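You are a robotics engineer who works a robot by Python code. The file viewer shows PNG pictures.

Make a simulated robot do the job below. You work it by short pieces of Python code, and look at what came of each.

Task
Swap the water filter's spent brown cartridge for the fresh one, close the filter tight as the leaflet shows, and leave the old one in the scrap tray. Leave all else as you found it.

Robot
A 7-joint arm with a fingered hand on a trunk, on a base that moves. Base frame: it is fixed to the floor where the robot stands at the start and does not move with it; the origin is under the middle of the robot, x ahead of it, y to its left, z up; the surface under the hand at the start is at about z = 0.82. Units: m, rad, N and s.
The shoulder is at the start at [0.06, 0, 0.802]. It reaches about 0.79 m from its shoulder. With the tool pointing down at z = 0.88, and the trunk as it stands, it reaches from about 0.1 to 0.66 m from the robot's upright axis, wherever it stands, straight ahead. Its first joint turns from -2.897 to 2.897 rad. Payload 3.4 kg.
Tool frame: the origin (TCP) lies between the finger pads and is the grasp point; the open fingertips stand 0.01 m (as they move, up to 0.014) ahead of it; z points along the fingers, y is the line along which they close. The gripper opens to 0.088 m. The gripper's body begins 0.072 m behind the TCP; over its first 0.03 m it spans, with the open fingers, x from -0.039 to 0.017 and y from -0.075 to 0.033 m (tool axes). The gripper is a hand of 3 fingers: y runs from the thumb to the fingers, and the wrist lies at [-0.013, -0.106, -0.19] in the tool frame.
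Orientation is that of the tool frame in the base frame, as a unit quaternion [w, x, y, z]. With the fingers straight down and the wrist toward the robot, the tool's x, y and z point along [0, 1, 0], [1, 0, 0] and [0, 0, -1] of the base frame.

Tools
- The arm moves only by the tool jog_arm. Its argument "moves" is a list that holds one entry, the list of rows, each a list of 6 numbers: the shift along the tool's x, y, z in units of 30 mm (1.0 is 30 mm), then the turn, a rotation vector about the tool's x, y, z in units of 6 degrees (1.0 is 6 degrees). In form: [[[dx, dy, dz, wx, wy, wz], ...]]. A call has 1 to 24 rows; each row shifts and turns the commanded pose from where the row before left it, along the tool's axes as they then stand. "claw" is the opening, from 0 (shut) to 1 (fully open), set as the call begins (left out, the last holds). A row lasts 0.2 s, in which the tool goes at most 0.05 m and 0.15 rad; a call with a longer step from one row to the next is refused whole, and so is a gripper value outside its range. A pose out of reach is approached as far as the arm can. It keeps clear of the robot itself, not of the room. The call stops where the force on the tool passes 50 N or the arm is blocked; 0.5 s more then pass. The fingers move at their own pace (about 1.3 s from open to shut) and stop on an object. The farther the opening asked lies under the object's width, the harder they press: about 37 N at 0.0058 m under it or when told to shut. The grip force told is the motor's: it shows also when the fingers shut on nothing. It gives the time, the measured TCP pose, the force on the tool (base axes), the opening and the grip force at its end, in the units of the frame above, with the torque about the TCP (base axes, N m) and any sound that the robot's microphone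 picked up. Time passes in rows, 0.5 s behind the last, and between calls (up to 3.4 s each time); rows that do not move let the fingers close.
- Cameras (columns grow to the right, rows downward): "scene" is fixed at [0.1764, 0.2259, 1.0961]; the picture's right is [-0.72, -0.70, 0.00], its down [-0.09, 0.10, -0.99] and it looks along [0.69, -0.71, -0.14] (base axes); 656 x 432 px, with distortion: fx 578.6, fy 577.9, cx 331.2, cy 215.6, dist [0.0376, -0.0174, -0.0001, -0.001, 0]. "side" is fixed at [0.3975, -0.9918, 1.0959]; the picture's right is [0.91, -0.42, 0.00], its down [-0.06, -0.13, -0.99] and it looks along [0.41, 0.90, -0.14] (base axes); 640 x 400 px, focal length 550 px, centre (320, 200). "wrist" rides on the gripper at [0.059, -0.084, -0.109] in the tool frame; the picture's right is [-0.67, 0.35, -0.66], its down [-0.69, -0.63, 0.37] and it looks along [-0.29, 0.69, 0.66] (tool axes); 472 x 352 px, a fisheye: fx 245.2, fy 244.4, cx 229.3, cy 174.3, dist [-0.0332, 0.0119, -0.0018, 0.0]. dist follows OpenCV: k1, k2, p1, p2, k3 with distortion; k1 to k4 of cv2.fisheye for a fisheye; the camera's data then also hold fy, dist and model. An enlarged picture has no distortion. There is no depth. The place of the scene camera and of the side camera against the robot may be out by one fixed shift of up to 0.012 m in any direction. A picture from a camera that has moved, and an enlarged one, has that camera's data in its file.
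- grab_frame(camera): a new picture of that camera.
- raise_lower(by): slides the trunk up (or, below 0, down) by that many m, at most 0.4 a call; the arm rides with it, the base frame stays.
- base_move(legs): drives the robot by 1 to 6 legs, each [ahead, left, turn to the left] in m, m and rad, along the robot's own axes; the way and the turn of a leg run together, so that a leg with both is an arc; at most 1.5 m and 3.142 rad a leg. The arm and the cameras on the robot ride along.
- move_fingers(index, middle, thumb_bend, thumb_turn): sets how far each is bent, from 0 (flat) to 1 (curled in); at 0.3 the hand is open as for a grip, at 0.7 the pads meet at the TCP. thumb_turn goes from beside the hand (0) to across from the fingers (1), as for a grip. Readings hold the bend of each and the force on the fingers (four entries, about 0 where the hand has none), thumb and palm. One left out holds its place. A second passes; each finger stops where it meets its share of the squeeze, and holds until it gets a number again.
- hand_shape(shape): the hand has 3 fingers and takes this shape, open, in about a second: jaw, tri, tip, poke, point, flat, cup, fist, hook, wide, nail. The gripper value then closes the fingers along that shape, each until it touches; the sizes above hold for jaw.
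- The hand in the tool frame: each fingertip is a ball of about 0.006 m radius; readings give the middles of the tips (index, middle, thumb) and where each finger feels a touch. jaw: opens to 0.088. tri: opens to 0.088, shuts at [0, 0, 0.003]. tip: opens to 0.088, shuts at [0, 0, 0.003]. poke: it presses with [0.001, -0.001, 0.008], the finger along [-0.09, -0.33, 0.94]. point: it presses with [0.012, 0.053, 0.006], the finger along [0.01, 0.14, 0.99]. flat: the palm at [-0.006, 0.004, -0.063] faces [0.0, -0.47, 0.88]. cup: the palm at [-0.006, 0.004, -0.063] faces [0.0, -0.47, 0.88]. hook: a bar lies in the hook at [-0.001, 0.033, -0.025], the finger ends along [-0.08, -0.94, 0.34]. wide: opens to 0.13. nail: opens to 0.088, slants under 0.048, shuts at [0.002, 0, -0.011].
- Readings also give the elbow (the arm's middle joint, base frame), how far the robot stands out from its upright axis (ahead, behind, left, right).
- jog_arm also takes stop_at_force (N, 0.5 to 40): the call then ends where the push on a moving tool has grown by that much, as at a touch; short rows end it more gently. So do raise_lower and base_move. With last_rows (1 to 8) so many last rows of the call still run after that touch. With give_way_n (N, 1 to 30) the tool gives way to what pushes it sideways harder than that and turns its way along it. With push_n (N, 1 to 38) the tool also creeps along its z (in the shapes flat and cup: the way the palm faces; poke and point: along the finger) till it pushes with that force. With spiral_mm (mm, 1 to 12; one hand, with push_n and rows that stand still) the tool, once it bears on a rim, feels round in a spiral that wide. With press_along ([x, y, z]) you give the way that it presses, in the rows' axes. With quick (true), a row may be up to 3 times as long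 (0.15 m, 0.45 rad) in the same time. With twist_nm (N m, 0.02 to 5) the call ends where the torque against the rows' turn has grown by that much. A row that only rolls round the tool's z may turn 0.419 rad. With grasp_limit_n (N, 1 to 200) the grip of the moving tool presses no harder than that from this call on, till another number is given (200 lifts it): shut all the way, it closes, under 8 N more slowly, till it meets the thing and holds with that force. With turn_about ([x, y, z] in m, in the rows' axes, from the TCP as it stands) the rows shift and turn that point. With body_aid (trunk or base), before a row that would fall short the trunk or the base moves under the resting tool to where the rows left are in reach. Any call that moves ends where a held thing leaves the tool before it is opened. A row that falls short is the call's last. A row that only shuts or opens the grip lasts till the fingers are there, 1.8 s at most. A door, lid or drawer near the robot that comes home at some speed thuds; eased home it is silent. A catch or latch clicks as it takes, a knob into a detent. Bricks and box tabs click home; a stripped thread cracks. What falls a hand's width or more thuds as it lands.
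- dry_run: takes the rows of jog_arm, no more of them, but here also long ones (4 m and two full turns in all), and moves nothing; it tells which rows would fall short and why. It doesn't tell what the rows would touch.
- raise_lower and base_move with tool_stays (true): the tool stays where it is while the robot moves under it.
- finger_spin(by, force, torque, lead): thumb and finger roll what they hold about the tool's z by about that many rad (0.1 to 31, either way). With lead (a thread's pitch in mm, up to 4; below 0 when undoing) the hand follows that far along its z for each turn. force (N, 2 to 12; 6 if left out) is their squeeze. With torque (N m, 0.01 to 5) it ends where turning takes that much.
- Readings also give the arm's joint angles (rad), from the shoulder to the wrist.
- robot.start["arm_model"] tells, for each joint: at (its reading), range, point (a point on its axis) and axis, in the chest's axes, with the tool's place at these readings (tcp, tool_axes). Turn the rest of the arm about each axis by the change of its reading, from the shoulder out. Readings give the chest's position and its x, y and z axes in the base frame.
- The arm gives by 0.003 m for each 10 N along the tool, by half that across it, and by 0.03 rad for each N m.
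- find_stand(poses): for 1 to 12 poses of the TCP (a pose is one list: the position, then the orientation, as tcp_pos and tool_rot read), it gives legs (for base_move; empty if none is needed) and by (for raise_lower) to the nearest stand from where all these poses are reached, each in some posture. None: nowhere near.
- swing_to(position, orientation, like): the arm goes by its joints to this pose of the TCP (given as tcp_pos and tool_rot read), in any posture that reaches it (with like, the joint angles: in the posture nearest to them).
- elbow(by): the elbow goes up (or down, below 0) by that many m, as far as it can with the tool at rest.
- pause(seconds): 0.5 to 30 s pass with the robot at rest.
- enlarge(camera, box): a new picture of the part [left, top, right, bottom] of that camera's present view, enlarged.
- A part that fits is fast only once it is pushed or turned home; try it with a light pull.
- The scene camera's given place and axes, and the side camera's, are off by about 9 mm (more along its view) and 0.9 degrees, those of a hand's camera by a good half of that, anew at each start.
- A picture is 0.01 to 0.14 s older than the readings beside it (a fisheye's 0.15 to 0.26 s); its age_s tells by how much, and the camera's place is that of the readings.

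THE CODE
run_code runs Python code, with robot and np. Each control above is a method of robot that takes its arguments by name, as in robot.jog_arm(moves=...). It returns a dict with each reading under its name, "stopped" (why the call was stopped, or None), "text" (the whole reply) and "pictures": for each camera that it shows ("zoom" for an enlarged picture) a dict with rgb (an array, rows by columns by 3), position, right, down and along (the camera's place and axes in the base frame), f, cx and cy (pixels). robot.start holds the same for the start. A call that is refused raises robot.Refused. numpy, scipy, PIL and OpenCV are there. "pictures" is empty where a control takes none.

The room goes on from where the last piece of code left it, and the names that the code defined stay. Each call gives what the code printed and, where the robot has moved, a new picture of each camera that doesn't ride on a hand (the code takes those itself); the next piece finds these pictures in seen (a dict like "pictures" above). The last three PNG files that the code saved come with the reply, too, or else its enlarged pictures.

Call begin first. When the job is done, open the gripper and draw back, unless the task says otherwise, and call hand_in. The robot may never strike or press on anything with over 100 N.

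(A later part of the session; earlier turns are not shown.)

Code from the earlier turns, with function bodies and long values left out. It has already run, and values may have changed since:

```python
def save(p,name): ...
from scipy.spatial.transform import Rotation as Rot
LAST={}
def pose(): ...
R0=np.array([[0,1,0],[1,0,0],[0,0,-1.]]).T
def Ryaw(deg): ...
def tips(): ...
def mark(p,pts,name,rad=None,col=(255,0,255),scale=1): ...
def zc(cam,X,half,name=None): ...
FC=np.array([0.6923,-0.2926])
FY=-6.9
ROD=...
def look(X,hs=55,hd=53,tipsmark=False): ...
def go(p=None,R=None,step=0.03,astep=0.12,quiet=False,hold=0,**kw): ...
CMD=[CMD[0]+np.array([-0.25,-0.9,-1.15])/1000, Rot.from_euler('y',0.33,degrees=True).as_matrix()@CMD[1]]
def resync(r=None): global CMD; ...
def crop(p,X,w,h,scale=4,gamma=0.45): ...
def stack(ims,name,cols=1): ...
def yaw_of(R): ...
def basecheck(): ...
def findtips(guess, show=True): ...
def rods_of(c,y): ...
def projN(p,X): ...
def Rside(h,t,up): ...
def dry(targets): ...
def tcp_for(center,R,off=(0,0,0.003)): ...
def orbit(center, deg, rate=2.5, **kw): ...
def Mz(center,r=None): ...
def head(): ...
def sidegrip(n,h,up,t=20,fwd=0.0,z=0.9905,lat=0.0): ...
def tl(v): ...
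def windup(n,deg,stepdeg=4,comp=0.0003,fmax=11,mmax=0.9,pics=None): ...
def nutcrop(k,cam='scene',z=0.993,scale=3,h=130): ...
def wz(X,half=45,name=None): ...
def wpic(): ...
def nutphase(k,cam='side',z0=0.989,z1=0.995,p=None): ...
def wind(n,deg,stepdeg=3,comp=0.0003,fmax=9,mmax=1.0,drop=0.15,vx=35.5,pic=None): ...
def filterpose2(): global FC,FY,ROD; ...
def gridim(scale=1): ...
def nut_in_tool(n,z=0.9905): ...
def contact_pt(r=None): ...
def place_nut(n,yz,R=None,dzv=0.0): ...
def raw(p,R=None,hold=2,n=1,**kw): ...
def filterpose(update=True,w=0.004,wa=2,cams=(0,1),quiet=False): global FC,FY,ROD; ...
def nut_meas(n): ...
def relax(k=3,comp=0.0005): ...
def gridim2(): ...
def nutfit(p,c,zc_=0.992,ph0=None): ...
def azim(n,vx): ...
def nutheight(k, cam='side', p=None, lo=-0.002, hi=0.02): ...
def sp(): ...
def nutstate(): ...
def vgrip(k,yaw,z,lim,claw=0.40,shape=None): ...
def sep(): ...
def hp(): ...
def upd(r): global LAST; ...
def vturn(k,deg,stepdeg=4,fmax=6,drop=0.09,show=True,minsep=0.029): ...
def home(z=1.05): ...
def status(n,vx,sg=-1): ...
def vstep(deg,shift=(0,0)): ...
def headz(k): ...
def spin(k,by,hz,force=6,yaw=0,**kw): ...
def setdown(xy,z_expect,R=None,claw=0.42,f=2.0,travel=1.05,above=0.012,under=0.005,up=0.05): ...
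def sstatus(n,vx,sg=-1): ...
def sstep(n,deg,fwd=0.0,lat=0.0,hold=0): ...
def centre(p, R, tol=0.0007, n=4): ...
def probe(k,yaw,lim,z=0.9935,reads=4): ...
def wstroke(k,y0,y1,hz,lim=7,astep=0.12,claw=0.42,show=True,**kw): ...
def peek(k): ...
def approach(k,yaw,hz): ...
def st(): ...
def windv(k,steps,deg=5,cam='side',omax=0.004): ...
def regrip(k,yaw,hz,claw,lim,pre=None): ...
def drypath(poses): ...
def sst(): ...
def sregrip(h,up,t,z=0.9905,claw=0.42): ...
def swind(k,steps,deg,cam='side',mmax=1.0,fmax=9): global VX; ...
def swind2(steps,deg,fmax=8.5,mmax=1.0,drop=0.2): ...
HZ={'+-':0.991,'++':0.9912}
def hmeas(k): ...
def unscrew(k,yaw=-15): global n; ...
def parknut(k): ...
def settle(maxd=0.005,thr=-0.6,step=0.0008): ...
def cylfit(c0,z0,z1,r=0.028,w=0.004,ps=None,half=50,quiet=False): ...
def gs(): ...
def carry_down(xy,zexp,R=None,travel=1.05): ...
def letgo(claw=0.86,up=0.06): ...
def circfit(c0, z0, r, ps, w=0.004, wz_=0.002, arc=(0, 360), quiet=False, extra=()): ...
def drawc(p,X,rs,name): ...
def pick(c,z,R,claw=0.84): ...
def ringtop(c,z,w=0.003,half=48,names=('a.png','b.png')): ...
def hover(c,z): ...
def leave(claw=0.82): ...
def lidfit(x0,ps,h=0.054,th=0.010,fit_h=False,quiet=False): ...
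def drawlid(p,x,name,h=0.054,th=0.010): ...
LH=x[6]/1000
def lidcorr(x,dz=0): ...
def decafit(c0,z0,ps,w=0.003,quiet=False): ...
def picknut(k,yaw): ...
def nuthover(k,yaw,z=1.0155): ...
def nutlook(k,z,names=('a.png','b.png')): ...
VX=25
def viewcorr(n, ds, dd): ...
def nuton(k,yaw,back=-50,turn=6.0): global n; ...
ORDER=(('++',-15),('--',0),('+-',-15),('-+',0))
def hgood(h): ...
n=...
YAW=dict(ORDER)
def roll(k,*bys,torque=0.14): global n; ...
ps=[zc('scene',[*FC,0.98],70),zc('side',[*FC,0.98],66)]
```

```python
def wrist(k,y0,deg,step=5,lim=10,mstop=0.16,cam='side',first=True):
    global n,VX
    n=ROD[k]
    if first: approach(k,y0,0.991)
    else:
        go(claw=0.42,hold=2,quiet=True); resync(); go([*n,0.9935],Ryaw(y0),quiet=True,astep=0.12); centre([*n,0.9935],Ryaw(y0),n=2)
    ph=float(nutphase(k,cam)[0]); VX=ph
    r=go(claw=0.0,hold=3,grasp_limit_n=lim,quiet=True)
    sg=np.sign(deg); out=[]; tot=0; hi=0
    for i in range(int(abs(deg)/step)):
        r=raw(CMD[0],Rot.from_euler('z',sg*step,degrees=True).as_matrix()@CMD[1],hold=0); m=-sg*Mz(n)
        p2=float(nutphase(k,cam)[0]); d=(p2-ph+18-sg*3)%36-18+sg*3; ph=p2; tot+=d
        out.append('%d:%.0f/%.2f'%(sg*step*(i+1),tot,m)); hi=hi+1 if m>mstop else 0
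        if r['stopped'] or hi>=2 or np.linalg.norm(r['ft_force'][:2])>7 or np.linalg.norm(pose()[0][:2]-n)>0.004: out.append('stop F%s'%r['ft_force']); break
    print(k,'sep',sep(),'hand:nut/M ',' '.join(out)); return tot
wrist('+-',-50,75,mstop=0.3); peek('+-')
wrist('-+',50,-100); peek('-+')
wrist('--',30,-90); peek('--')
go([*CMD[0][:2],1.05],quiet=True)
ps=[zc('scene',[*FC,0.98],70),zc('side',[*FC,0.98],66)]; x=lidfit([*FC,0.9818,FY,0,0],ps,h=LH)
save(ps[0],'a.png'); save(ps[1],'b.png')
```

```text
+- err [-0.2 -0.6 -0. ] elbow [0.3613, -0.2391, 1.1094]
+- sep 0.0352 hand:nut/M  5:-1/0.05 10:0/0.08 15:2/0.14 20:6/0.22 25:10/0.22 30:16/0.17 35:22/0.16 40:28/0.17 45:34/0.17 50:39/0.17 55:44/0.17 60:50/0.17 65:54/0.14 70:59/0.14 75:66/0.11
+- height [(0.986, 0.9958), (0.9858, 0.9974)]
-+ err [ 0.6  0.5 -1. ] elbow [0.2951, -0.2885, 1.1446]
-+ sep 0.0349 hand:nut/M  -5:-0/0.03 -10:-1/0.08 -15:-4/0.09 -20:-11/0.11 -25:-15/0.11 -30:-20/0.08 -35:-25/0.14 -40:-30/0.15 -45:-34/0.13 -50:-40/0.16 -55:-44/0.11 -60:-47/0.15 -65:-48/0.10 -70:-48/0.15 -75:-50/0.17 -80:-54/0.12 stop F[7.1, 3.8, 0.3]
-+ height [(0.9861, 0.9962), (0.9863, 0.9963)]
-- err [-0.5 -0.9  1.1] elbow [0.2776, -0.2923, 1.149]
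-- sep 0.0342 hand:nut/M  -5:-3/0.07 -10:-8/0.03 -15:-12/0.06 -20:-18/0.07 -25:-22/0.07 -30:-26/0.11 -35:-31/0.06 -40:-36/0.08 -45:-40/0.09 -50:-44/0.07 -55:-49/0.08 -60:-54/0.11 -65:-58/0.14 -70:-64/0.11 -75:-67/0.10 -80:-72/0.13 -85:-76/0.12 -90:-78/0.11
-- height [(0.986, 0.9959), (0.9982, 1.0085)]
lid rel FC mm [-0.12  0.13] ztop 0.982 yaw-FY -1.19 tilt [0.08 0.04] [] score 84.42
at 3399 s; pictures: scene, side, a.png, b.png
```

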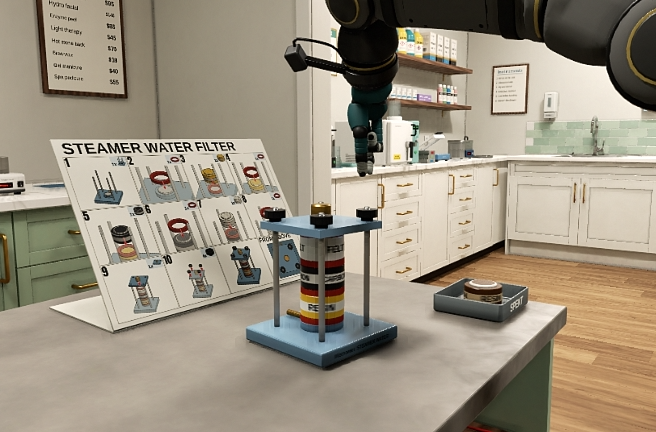

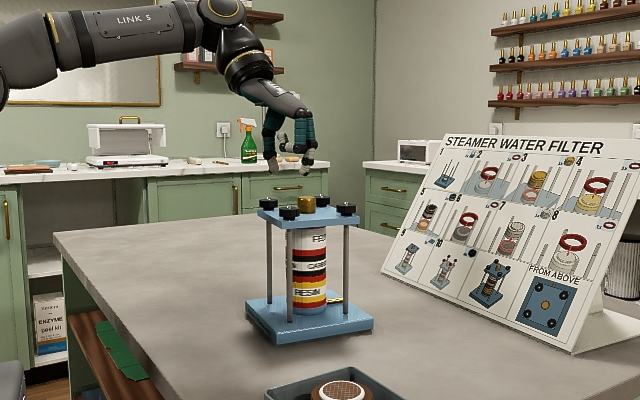

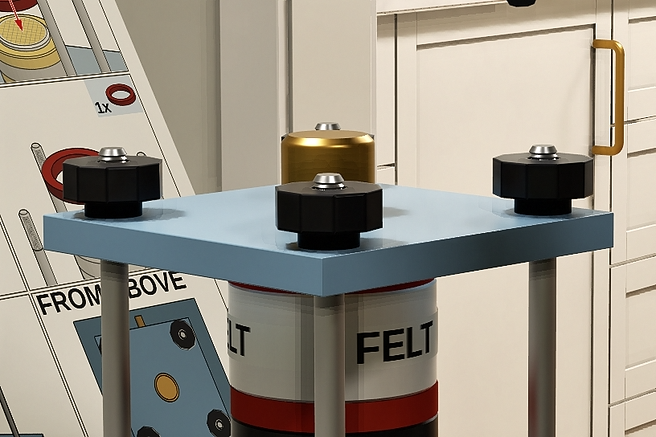

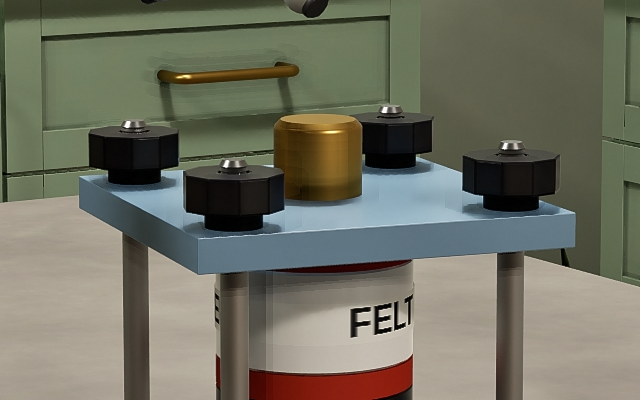

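```python
def ystart(k,y,cam='side',az=25):
    ph=float(nutphase(k,cam)[0]); return y+((ph+az-y+18)%36-18)
for k,y,cam in (('++',-15,'scene'),('+-',-10,'side'),('-+',20,'side'),('--',10,'side')):
    go([*CMD[0][:2],1.03],quiet=True,step=0.015); y0=ystart(k,y,cam)
    wrist(k,y0,-36,step=4,lim=14,mstop=0.27,cam=cam); peek(k)
go([*CMD[0][:2],1.05],quiet=True); filterpose(w=0.002,wa=1)
ps=[zc('scene',[*FC,0.98],70),zc('side',[*FC,0.98],66)]; x=lidfit([*FC,0.9818,FY,0,0],ps,h=LH)
save(ps[0],'a.png'); save(ps[1],'b.png')
```

```text
++ err [ 0.3 -0.4  0.4] elbow [0.3352, -0.2623, 1.1243]
++ sep 0.0346 hand:nut/M  -4:-21/0.07 -8:-37/0.08 -12:-40/0.14 -16:-40/0.17 -20:-46/0.17 -24:-51/0.12 -28:-55/0.18 -32:-59/0.16 -36:-62/0.15
++ height [(0.975, 0.9774), (0.9862, 0.9963)]
   !! ['out of reach, approached as far as the arm can: row 1 (row 1: the arm is stretched; short by 0.012 m and 0.0 rad)']
+- err [ 0.5 -0.4 -0.7] elbow [0.3454, -0.3904, 1.0719]
+- sep 0.0345 hand:nut/M  -4:0/0.01 -8:0/0.00 -12:-1/0.04 -16:-2/0.11 -20:-2/0.13 -24:-6/0.13 -28:-13/0.11 -32:-14/0.15 -36:-18/0.16
+- height [(0.9858, 0.9957), (0.986, 0.9961)]
-+ err [0.6 0.9 0.8] elbow [0.2894, -0.416, 1.0898]
-+ sep 0.032 hand:nut/M  -4:0/0.02 -8:-1/0.09 -12:-6/0.12 -16:-10/0.11 -20:-14/0.09 -24:-19/0.13 -28:-19/0.10 -32:-19/0.10 -36:-21/0.13
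-+ height [(0.986, 0.996), (0.9863, 0.9962)]
-- err [-1.7 -0.5  0.1] elbow [0.2556, -0.3988, 1.1092]
-- sep 0.0341 hand:nut/M  -4:0/0.05 -8:-1/0.07 -12:-0/0.07 -16:-1/0.10 -20:-4/0.12 -24:-10/0.14 -28:-14/0.16 -32:-18/0.12 -36:-22/0.16
-- height [(0.9859, 0.9959), (0.9981, 1.0084)]
filter [ 0.6992 -0.2907] -0.5 score 83.01 shift mm [-0.04  0.01]
lid rel FC mm [0.08 0.25] ztop 0.982 yaw-FY -1.03 tilt [-0.    0.03] [] score 81.43
at 3490 s; pictures: scene, side, a.png, b.png
```

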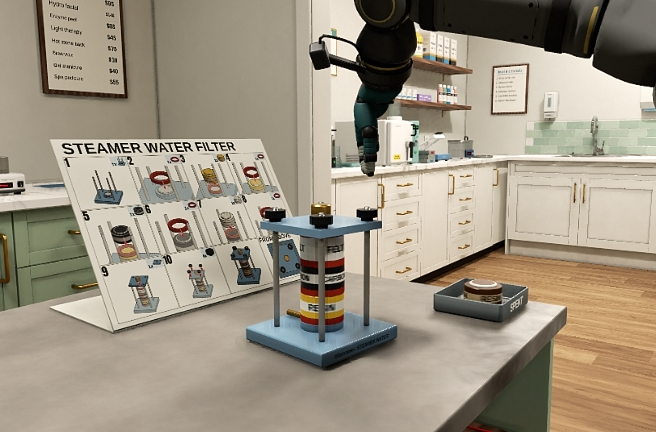

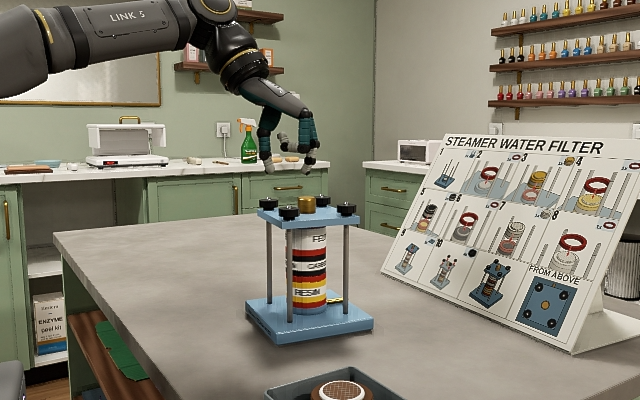

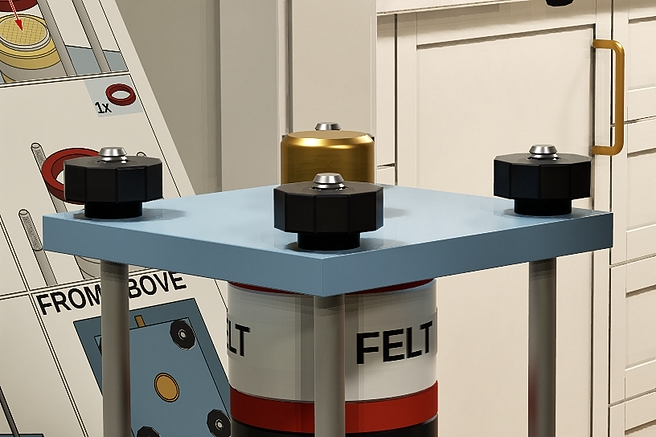

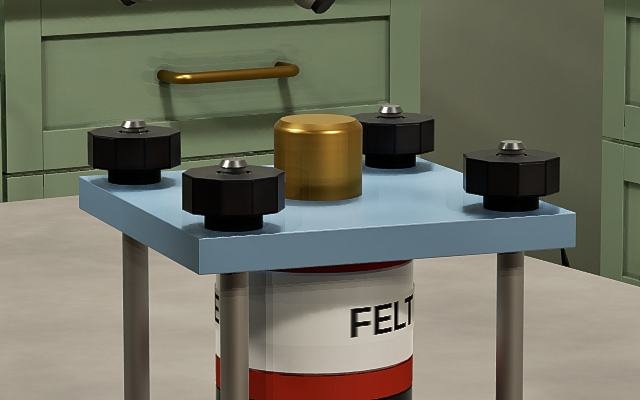

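```python
def elbowup():
    go([*CMD[0][:2],1.04],quiet=True,step=0.015); go([0.64,-0.29,1.04],Ryaw(0),quiet=True); upd(robot.elbow(by=0.15)); resync()
def rnd(deg,lim=14,mstop=0.27,which=('++','--','+-','-+')):
    for k in which:
        y={'++':-10,'+-':-5,'-+':25,'--':20}[k]; cam='side'
        elbowup(); y0=ystart(k,y,'scene' if k=='++' else 'side')
        wrist(k,y0,-deg,step=4,lim=lim,mstop=mstop,cam=cam); peek(k)
    elbowup(); filterpose(w=0.002,wa=1)
    ps=[zc('scene',[*FC,0.98],70),zc('side',[*FC,0.98],66)]; x=lidfit([*FC,0.9818,FY,0,0],ps,h=LH)
    save(ps[0],'a.png'); save(ps[1],'b.png')
rnd(52)
```

```text
!! ['out of reach, approached as far as the arm can: row 1']
++ err [-1.   0.5 -1.4] elbow [0.3371, -0.3155, 1.1184]
++ sep 0.0341 hand:nut/M  -4:-0/0.06 -8:-0/0.10 -12:-2/0.17 -16:-2/0.14 -20:-6/0.18 -24:-9/0.19 -28:-12/0.20 -32:-15/0.19 -36:-20/0.19 -40:-24/0.21 -44:-26/0.22 -48:-29/0.22 -52:-33/0.21
   !! ['out of reach, approached as far as the arm can: row 3 (row 3: the arm is stretched; short by 0.007 m and 0.0 rad)']
++ height [(0.9934, 0.9957), (0.9861, 0.9962)]
   !! ['out of reach, approached as far as the arm can: row 1 (row 1: the arm is stretched; short by 0.011 m and 0.0 rad)']
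   !! ['out of reach, approached as far as the arm can: row 1']
-- err [-0.2 -0.2 -0.1] elbow [0.2485, -0.3045, 1.1548]
-- sep 0.032 hand:nut/M  -4:1/0.02 -8:1/0.08 -12:0/0.14 -16:-0/0.17 -20:-0/0.21 -24:-2/0.20 -28:-4/0.21 -32:-8/0.23 -36:-10/0.13 -40:-10/0.09 -44:-10/0.14 -48:-10/0.18 stop F[6.1, 4.6, -0.7]
-- height [(0.9858, 0.9958), (0.9982, 1.0085)]
   !! ['out of reach, approached as far as the arm can: row 1']
+- err [ 0.1 -0.1 -0.2] elbow [0.3293, -0.3245, 1.1207]
+- sep 0.0341 hand:nut/M  -4:-0/0.05 -8:-2/0.09 -12:-2/0.07 -16:-2/0.12 -20:-6/0.12 -24:-9/0.15 -28:-13/0.17 -32:-16/0.14 -36:-20/0.18 -40:-23/0.17 -44:-26/0.18 -48:-30/0.20 -52:-33/0.20
+- height [(0.9857, 0.9956), (0.9858, 0.9959)]
   !! ['out of reach, approached as far as the arm can: row 1 (row 1: the arm is stretched; short by 0.009 m and 0.0 rad)']
   !! ['out of reach, approached as far as the arm can: row 1']
-+ err [-0.7  0.3  0.1] elbow [0.2726, -0.3017, 1.1511]
-+ sep 0.0347 hand:nut/M  -4:0/0.01 -8:-0/0.08 -12:-3/0.09 -16:-7/0.12 -20:-11/0.12 -24:-16/0.16 -28:-19/0.12 -32:-22/0.19 -36:-26/0.12 -40:-30/0.17 -44:-34/0.16 -48:-39/0.17 -52:-42/0.19
-+ height [(0.9859, 0.996), (0.9861, 0.9961)]
   !! ['out of reach, approached as far as the arm can: row 1']
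filter [ 0.6992 -0.2907] -0.54 score 82.91 shift mm [-0.05 -0.01]
lid rel FC mm [0.22 0.47] ztop 0.9819 yaw-FY -0.79 tilt [ 0.08 -0.02] [] score 83.23
at 3610 s; pictures: scene, side, a.png, b.png
```

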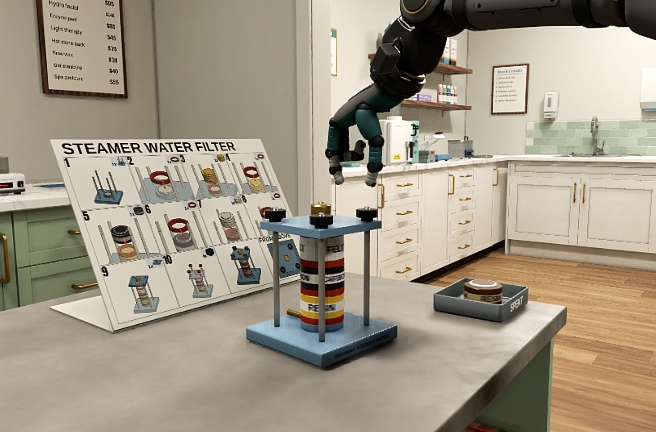

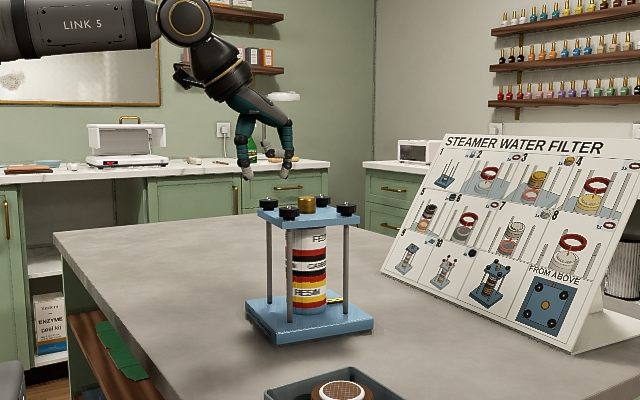

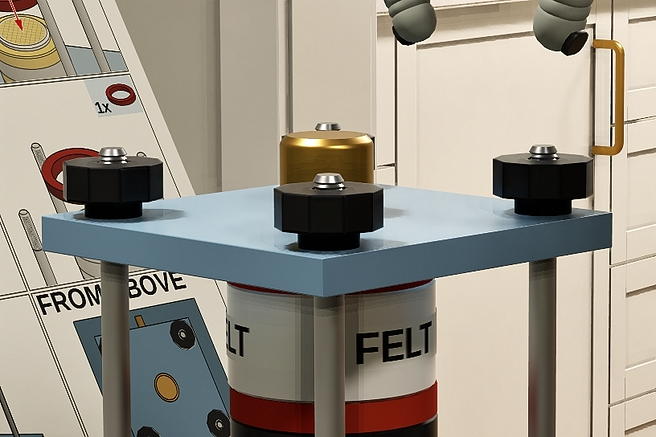

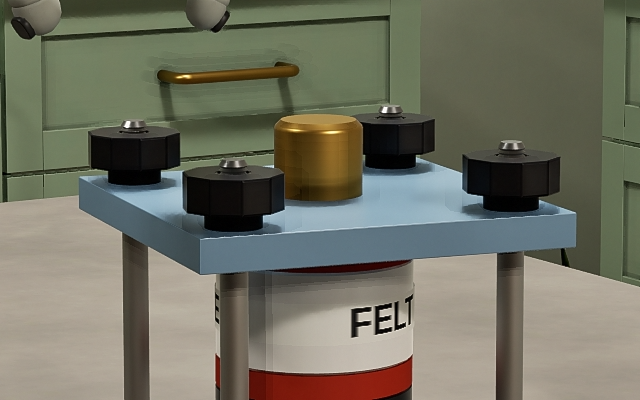

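```python
def toside(k,h,up,t,z=0.990):
    global n
    n=ROD[k]
    if up: go([0.64,-0.32,1.06],Ryaw(30),astep=0.1,quiet=True)
    else: go([0.64,-0.25,1.06],Ryaw(-20),astep=0.1,quiet=True)
    Rm=Rside(h,50,up); go(tcp_for([n[0]-0.02,n[1],1.05],Rm),Rm,astep=0.1,quiet=True)
    Rg=Rside(h,t,up); go(tcp_for([*n,1.025],Rg),Rg,astep=0.1,quiet=True); resync()
    centre(tcp_for([*n,1.015],Rg),Rg,n=2)
    r=go(tcp_for([*n,z],Rg),Rg,step=0.005,stop_at_force=4,quiet=True)
    if r['stopped']: print('STOP',r['ft_force']); return False
    centre(tcp_for([*n,z],Rg),Rg); print('at',k,round(head(),1),LAST['joint angles'],LAST['elbow']); return True
def fromside(up):
    go(claw=0.42,hold=2,quiet=True); resync(); go(CMD[0]+[0,0,0.04],step=0.01,quiet=True)
    h=head(); h=min(h,72) if up else max(h,-75)
    Rm=Rside(h,50,up); go(tcp_for([min(n[0]-0.03,0.70),n[1],1.05],Rm),Rm,astep=0.1,quiet=True)
    go([0.64,-0.30 if up else -0.27,1.06],Ryaw(30 if up else -15),astep=0.1,quiet=True); go([0.64,-0.29,1.05],R0,astep=0.1,quiet=True); upd(robot.elbow(by=0.15)); resync()
def hstart(h,vx,up,az=22):
    return h+((vx+az+(90 if up else -90)-h+18)%36-18)
def squeeze(full=200):
    for lim,hold in ((10,3),(20,2),(full,2)):
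        r=go(claw=0.0,hold=hold,grasp_limit_n=lim,quiet=True)
        if r['stopped']: break
    sst(); print(); return r
k='-+'; VX=float(np.mean([nutphase(k,'side')[0],nutphase(k,'scene')[0]])); h0=hstart(-35,VX,False); print(VX,nutphase(k,'side'),nutphase(k,'scene'),h0)
if toside(k,h0,False,12): A,B=look([*n,0.99],55,53,True)
```

```text
6.25 (np.float64(6.5), np.float64(2.89)) (np.float64(6.0), np.float64(3.31)) -25.75
at -+ -26.0 [-1.052, -0.532, -0.909, 2.361, 0.258, -0.3, -2.089] [0.163, -0.3632, 1.1368]
at 3628 s; pictures: scene, side, a.png, b.png
```

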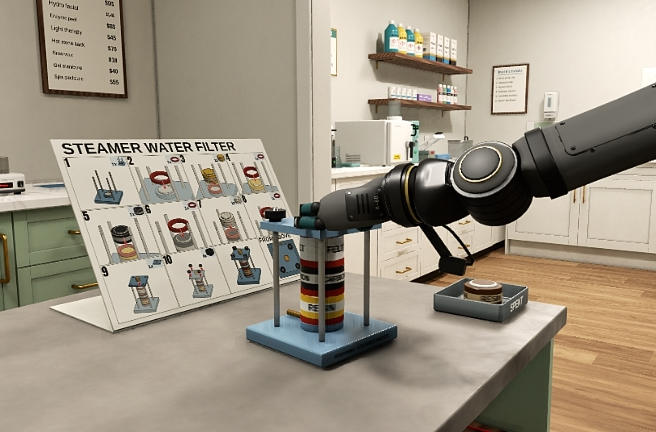

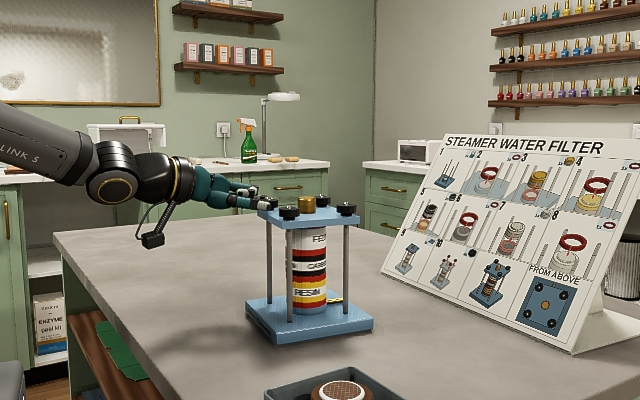

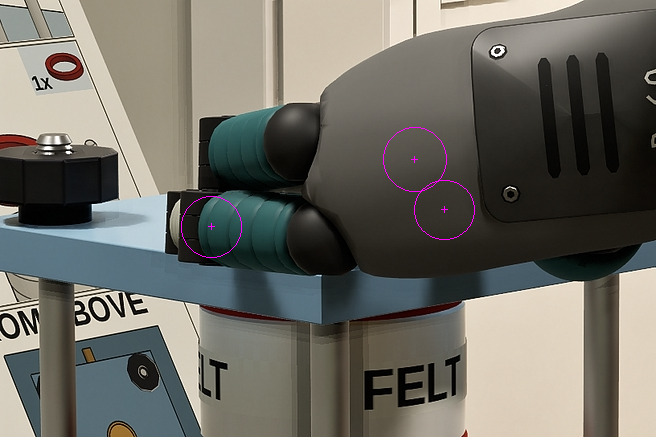

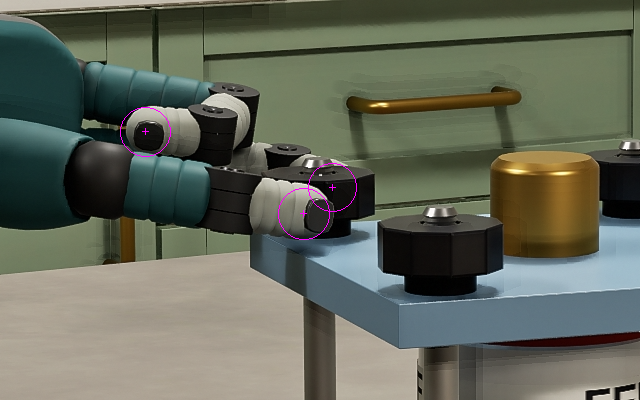

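```python
for i in range(9):
    r=sstep(n,-6); T=tips(); print(round(head(),1),((T[[0,2]].mean(0)-[*n,0.99])*1000).round(1),r['joint angles'],r['elbow'],r['ft_force'],r['time_s'])
    if r['stopped'] or np.linalg.norm(r['ft_force'])>3: break
```

```text
-32.0 [ 0.2 -0.5  0. ] [-0.913, -0.419, -0.742, 2.363, 0.436, -0.372, -2.101] [0.1656, -0.3318, 1.1516] [0.8, 0.3, -0.2] 3629.1
-38.0 [ 0.8 -0.9 -0.7] [-0.785, -0.337, -0.565, 2.347, 0.681, -0.443, -2.21] [0.1726, -0.307, 1.1584] [0.5, 0.3, 0.0] 3629.9
-44.0 [ 0.5 -0.7 -0.5] [-0.737, -0.278, -0.457, 2.318, 0.897, -0.541, -2.318] [0.1773, -0.2938, 1.1639] [-0.2, -0.4, -0.3] 3630.7
-50.0 [ 0.7 -0.9 -0.3] [-0.73, -0.218, -0.398, 2.274, 1.068, -0.649, -2.398] [0.1909, -0.2797, 1.1644] [0.2, 0.1, 1.1] 3631.5
-56.0 [-0.8 -0.2  0.5] [-0.738, -0.152, -0.36, 2.22, 1.206, -0.757, -2.45] [0.201, -0.2653, 1.1666] [0.2, 0.2, 0.9] 3632.3
-62.1 [-0.8 -0.3  0.7] [-0.75, -0.08, -0.333, 2.154, 1.323, -0.864, -2.489] [0.2144, -0.252, 1.1644] [-0.2, -0.8, -0.3] 3633.0
-68.0 [ 0.4 -0.7  0.1] [-0.759, -0.003, -0.318, 2.075, 1.424, -0.963, -2.517] [0.2294, -0.2357, 1.1615] [0.3, -0.4, -0.1] 3633.7
-74.0 [ 0.5 -1.3  0.3] [-0.764, 0.075, -0.307, 1.99, 1.515, -1.056, -2.541] [0.2447, -0.2241, 1.1567] [-0.3, 0.2, -0.7] 3634.5
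-80.0 [-0.1 -1.2  0. ] [-0.764, 0.154, -0.3, 1.894, 1.609, -1.143, -2.58] [0.2607, -0.2106, 1.1531] [-0.7, 0.0, -0.1] 3635.2
at 3635 s; pictures: scene, side
```

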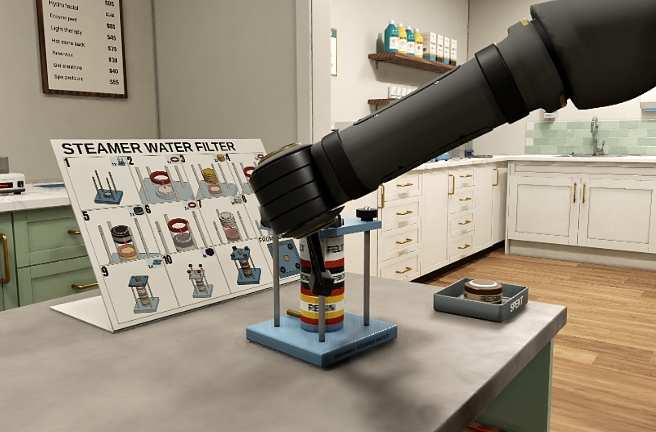

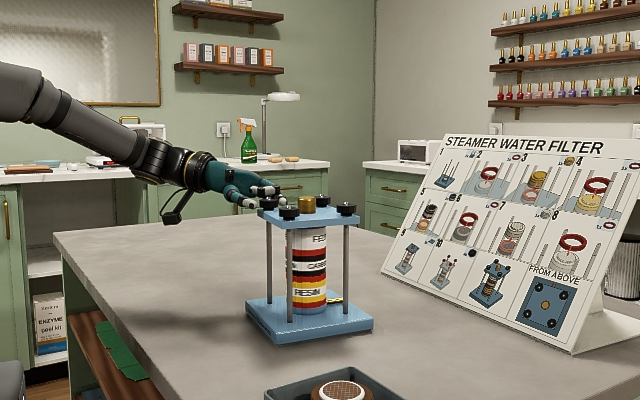

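```python
def stight(steps,deg=-3,mmax=0.40,fmax=8.5,hmin=-999,show=True):
    r=LAST; out=[]; peak=0; hi=0; why='done'
    for i in range(steps):
        if r['stopped']: why='stopped'; break
        if head()+deg<hmin: why='range'; break
        F=tl(LAST['ft_force']); T=tips(); fw=float((T[[0,2],:2].mean(0)-n)@pose()[1][:2,2])
        if abs(fw)>0.0038: why='off centre'; break
        r=sstep(n,deg if peak<mmax-0.1 else deg*0.6,fwd=float(np.clip(-0.25*fw,-0.0005,0.0005)) if abs(fw)>0.001 else 0,lat=0.0002*F[1] if abs(F[1])>2.5 else 0,hold=0)
        m=Mz(n); peak=max(peak,m); out.append('%.0f:%.2f(%.1f,%.0f)'%(head(),m,fw*1000,np.linalg.norm(r['ft_force'][:2])))
        hi=hi+1 if m>mmax else 0
        if np.linalg.norm(r['ft_force'][:2])>fmax: why='force'; break
        if m<peak-0.17: why='drop'; break
        if hi>=2 or m>mmax+0.06: why='torque'; break
    print('head:M(fwd,F)',' '.join(out),why); return why
sregrip(h0,False,12,z=0.990); r=squeeze()
why=stight(17,hmin=-80)
A,B=look([*n,0.99],55,53,True)
```

```text
-26.2 F [ 0.3 -1.3  0.7] M 0.09 36.8 32.7 35.2 0.0334 az [24.2, 17.3] nom 21.6 z 0.9901 0.9899 fwd -1.0  
head:M(fwd,F) -29:0.01(-1.0,4) -32:0.04(-0.3,2) -34:0.13(-0.3,2) -38:0.19(-0.1,1) -40:0.18(0.4,1) -43:0.18(0.4,2) -46:0.21(0.4,2) -49:0.19(1.0,2) -52:0.20(1.1,3) -55:0.25(1.1,4) -58:0.26(0.7,3) -61:0.24(0.9,4) -64:0.16(1.1,4) -67:0.23(0.9,4) -70:0.23(0.9,5) -73:0.21(0.7,5) -76:0.18(0.7,4) done
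at 3658 s; pictures: scene, side, a.png, b.png
```

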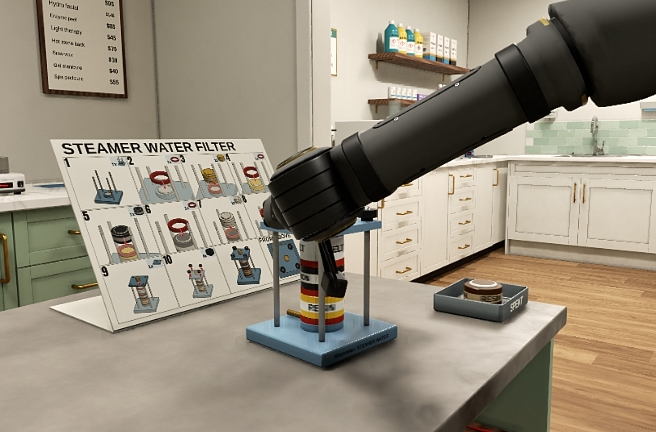

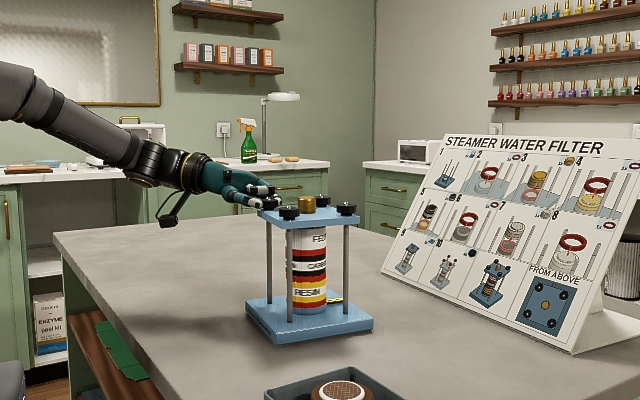

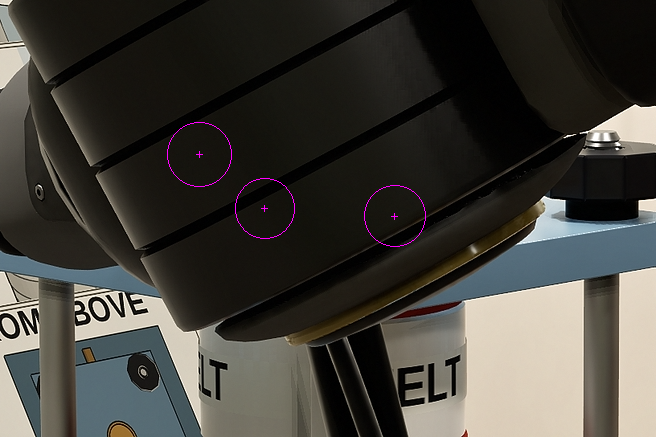

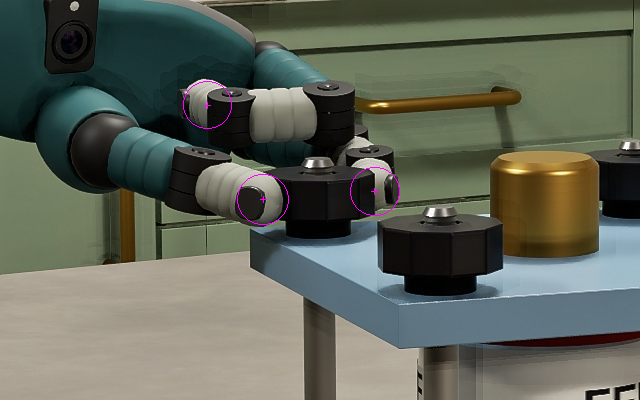

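```python
def relax(deg=6):
    for i in range(int(deg/3)): sstep(n,3)
    go(claw=0.42,hold=2,quiet=True); resync()
relax(); print(nutheight(k),nutphase(k,'side')); VX=float(nutphase(k,'side')[0])
h0=hstart(-38,VX,False,az=23); print(h0)
sregrip(h0,False,12,z=0.990); r=squeeze()
why=stight(20,hmin=-86)
relax(); print(nutheight(k),nutphase(k,'side'))
```

```text
[(0.9858, 1.0126), (0.986, 0.9961)] (np.float64(8.0), np.float64(2.36))
-23.0
-23.1 F [ 0.4 -1.5  1.1] M -0.15 36.3 33.5 35.4 0.0327 az [24.0, 22.0] nom 22.9 z 0.9889 0.9894 fwd -0.3  
head:M(fwd,F) -26:-0.05(-0.3,5) -29:0.11(-1.8,3) -32:0.17(-1.8,5) -34:0.24(-2.7,5) -37:0.25(-2.6,6) -40:0.26(-2.6,7) -43:0.26(-2.6,8) -47:0.07(-2.5,7) drop
[(0.9951, 1.0047), (0.9859, 0.9959)] (np.float64(34.5), np.float64(1.49))
at 3682 s; pictures: scene, side, 4106_zoom.png, 4132_zoom.png, 4133_zoom.png
```

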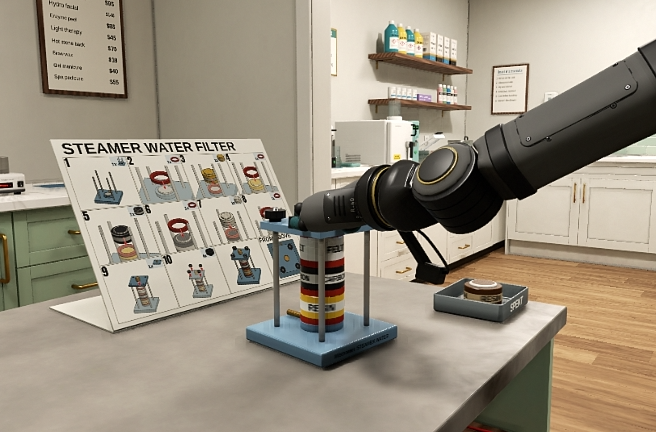

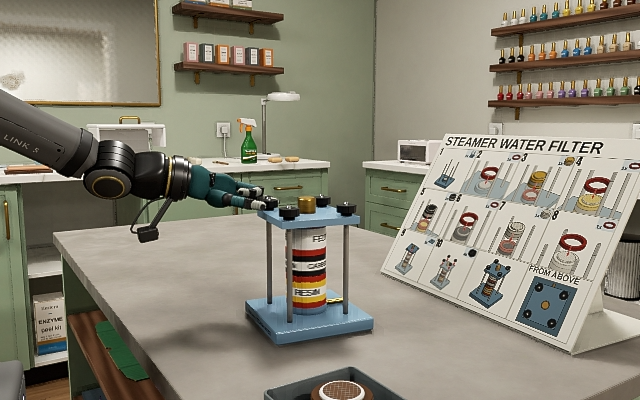

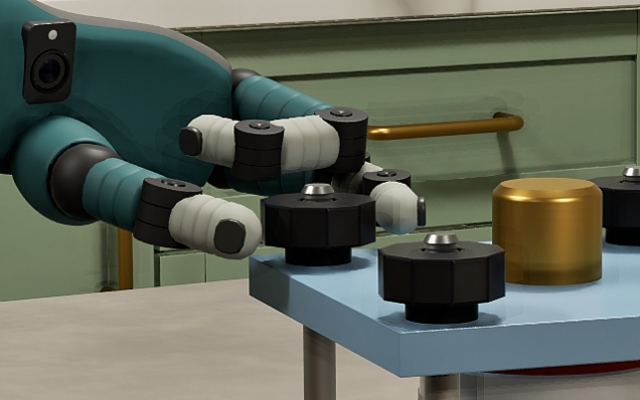

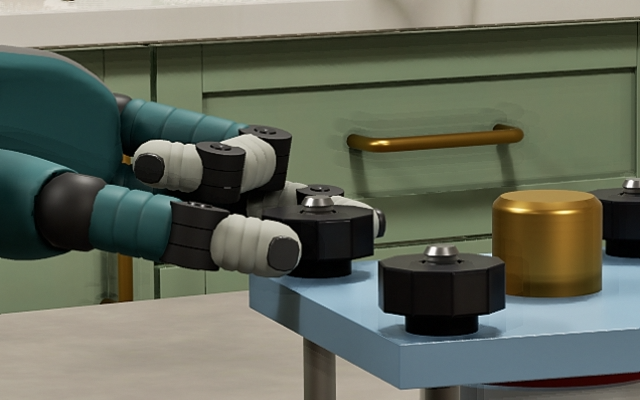

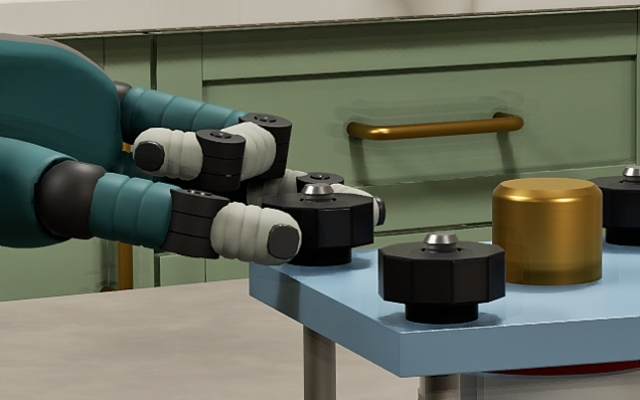

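```python
sregrip(-80,False,12,z=0.990); print(nutheight(k),nutphase(k,'side')); VX=float(nutphase(k,'side')[0])
h0=hstart(-45,VX,False,az=21); print(h0)
sregrip(h0,False,12,z=0.990); sstep(n,0,fwd=0.0005); r=squeeze()
why=stight(20,hmin=-88)
relax(); print(nutheight(k),nutphase(k,'side'))
```

```text
[(0.9997, 1.0125), (0.9859, 1.0148)] (np.float64(34.0), np.float64(2.61))
-35.0
-34.8 F [ 1.9 -1.1 -4.1] M 0.08 37.4 31.8 33.6 0.0336 az [26.1, 13.1] nom 21.2 z 0.9891 0.9895 fwd -1.9  
head:M(fwd,F) -38:0.11(-1.9,5) -40:0.13(-2.4,7) -43:0.25(-1.8,6) -46:0.33(-1.9,8) -48:0.06(-1.5,4) drop
[(0.98, 0.9882), (0.9859, 0.9959)] (np.float64(32.5), np.float64(1.78))
at 3704 s; pictures: scene, side, 4144_zoom.png, 4167_zoom.png, 4168_zoom.png
```

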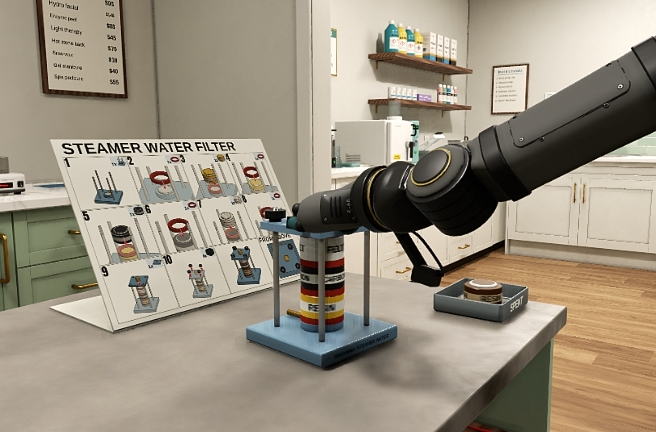

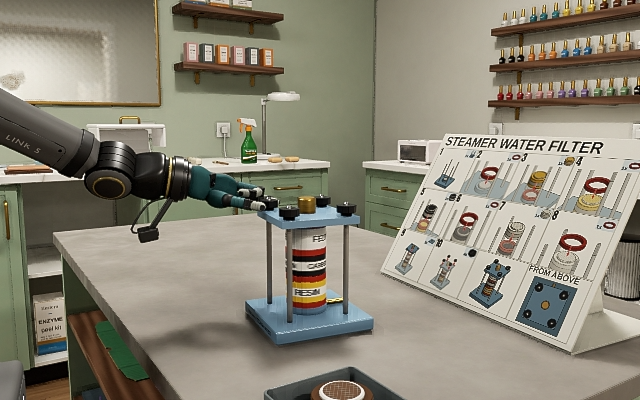

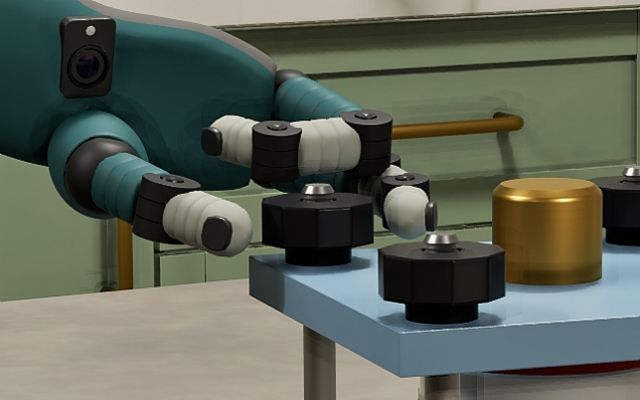

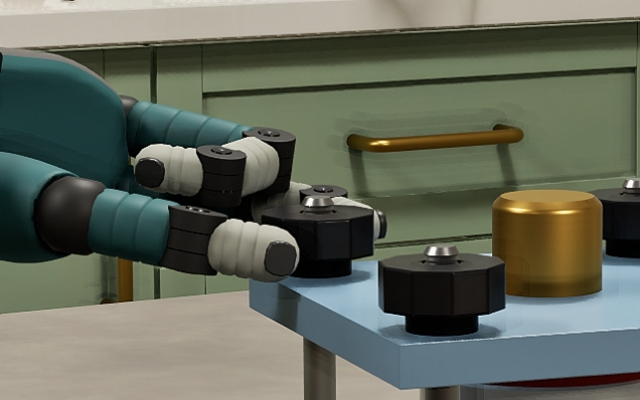

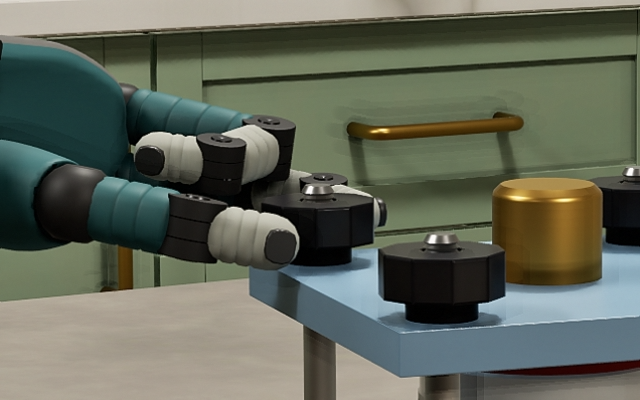

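```python
def scentre(h_from,h_to,up,t,z=0.990,nst=8,fwd=0.0):
    # orbit with open fingers, average the position error, correct once without trusting a single reading
    orbit(n,h_from-head(),rate=5)
    Rg=Rside(h_from,t,up); resync(); raw(tcp_for([*n,z],Rg),Rg,n=2,hold=0)
    es=[]; er=[]
    for h in np.linspace(h_from,h_to,nst+1)[1:]:
        Rg=Rside(h,t,up); p=tcp_for([*n,z],Rg); raw(p,Rg,n=1,hold=0); es.append(pose()[0]-p); er.append(Rot.from_matrix(pose()[1]@Rg.T).as_rotvec())
    es=np.array(es); e=es[-6:].mean(0); rv=np.mean(er[-4:],0)
    CMD[0]=p+e; CMD[1]=Rot.from_rotvec(rv).as_matrix()@Rg
    d=Rg[:,2].copy(); d[2]=0
    raw(p+fwd*d,Rg,n=1,hold=1); print('centred; mean err mm',(e*1000).round(1),'sd',(es.std(0)*1000).round(1))
def stight(steps,deg=-3,mmax=0.45,fmax=8.5,hmin=-999):
    r=LAST; out=[]; peak=0; hi=0; why='done'
    for i in range(steps):
        if r['stopped']: why='stopped'; break
        if head()+deg<hmin: why='range'; break
        F=tl(LAST['ft_force']); fw=float((pose()[0][:2]+0.003*pose()[1][:2,2]-n)@pose()[1][:2,2])
        if abs(fw)>0.004: why='off centre'; break
        r=sstep(n,deg if peak<mmax-0.15 else deg*0.6,lat=0.0002*F[1] if abs(F[1])>2.5 else 0,hold=0)
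        m=Mz(n); peak=max(peak,m); out.append('%.0f:%.2f(%.1f,%.0f)'%(head(),m,fw*1000,tl(r['ft_force'])[2]))
        hi=hi+1 if m>mmax else 0
        if np.linalg.norm(r['ft_force'][:2])>fmax: why='force'; break
        if m<peak-0.17: why='drop'; break
        if hi>=2 or m>mmax+0.06: why='torque'; break
    print('head:M(fwd,Fz)',' '.join(out),why); return why
orbit(n,-80-head(),rate=5); VX=float(nutphase(k,'side')[0]); print(VX)
h0=hstart(-45,VX,False,az=22); print(h0)
scentre(-80,h0,False,12,fwd=0.0003); r=squeeze()
why=stight(22,hmin=-88)
relax(9); orbit(n,-80-head(),rate=5); print(nutheight(k),nutphase(k,'side'))
```

```text
32.0
-36.0
centred; mean err mm [ 0.3 -0.9  0.8] sd [0.2 0.5 0.2]
-36.4 F [ 0.5 -2.6 -4.8] M 0.01 37.2 32.0 34.9 0.0334 az [32.7, 10.0] nom 21.6 z 0.9892 0.9901 fwd -3.3  
head:M(fwd,Fz) -39:0.05(-2.3,-4) -41:0.16(-2.6,-4) -45:0.24(-3.0,-3) -47:0.30(-1.2,-4) -49:0.32(-2.8,-5) -51:0.39(-2.8,-6) -52:0.38(-1.9,-7) -55:0.04(-2.3,-11) force
[(1.0002, 1.0123), (0.9859, 1.0156)] (np.float64(33.5), np.float64(2.58))
at 3730 s; pictures: scene, side, 4171_zoom.png, 4199_zoom.png, 4200_zoom.png
```

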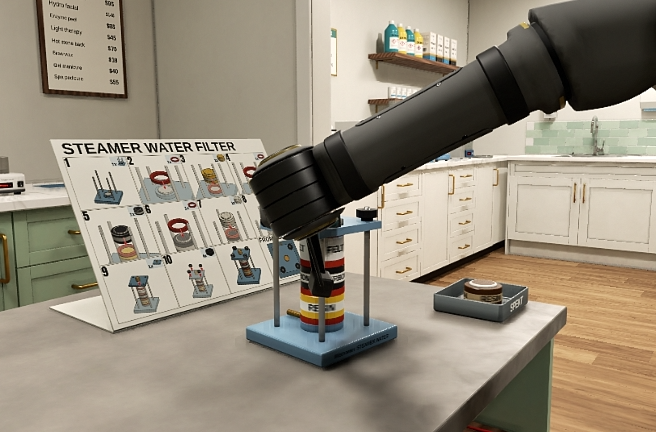

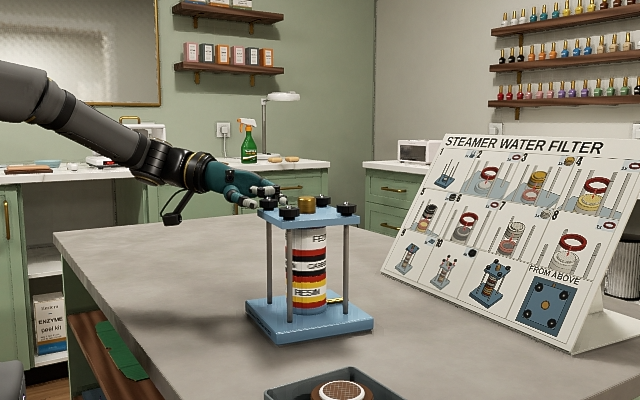

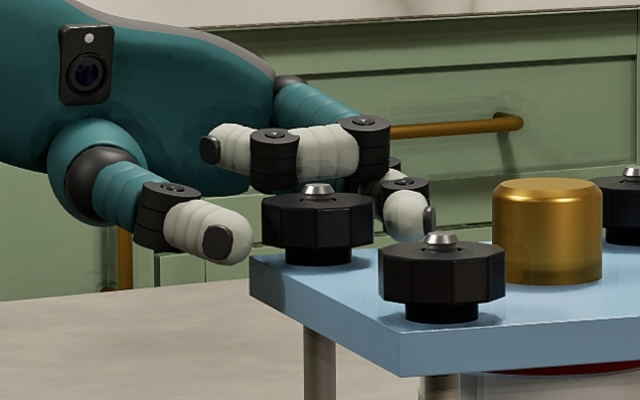

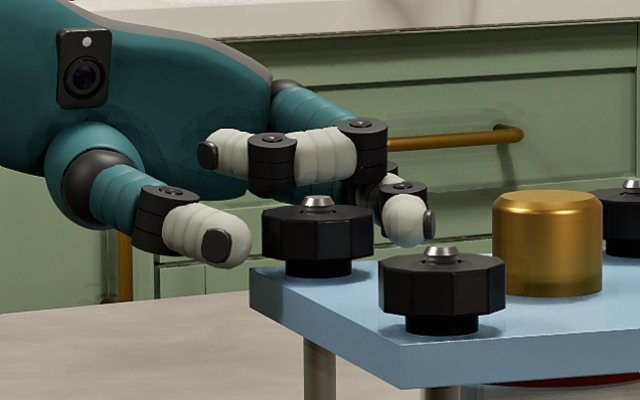

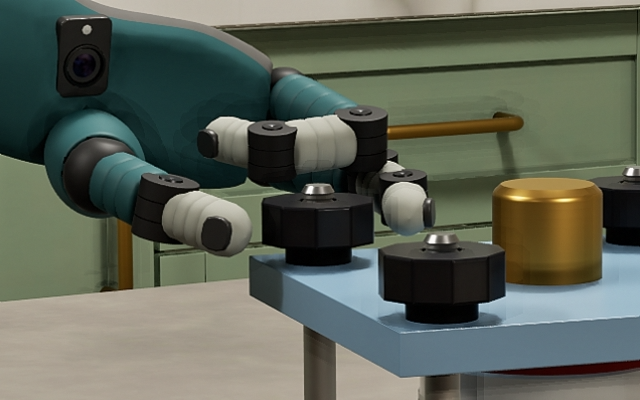

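```python
filterpose(w=0.002,wa=1,quiet=False) if False else None
VX=32.7; h0=hstart(-45,VX,False,az=21)
scentre(-80,h0,False,12,fwd=0.0018,z=0.9905)
r=go(claw=0.0,hold=3,grasp_limit_n=10,quiet=True); sst(); print()
B=zc('side',[*n,0.99],35); mark(B,np.vstack([tips()[[0,2]],[*n,0.996]]),'b.png',0.006)
r=go(claw=0.0,hold=2,grasp_limit_n=20,quiet=True); sst(); print()
r=go(claw=0.0,hold=2,grasp_limit_n=200,quiet=True); sst(); print()
B=zc('side',[*n,0.99],35); mark(B,np.vstack([tips()[[0,2]],[*n,0.996]]),'c.png',0.006)
```

```text
centred; mean err mm [1.6 1.2 0.7] sd [0.4 0.5 0.5]
-36.0 F [-0.4  0.9  1.7] M 0.0 10.0 8.7 8.3 0.0348 az [15.8, 21.2] nom 21.3 z 0.9906 0.9903 fwd 0.7  
-36.1 F [-0.5  0.7  2.8] M 0.01 20.4 19.1 18.5 0.0329 az [5.7, 27.6] nom 21.2 z 0.9916 0.9914 fwd 2.9  
-36.1 F [-1.5 -2.1  5.2] M 0.04 37.1 31.0 31.9 0.0321 az [7.0, 25.0] nom 21.2 z 0.9906 0.9908 fwd 2.5
at 3741 s; pictures: scene, side, b.png, c.png
```

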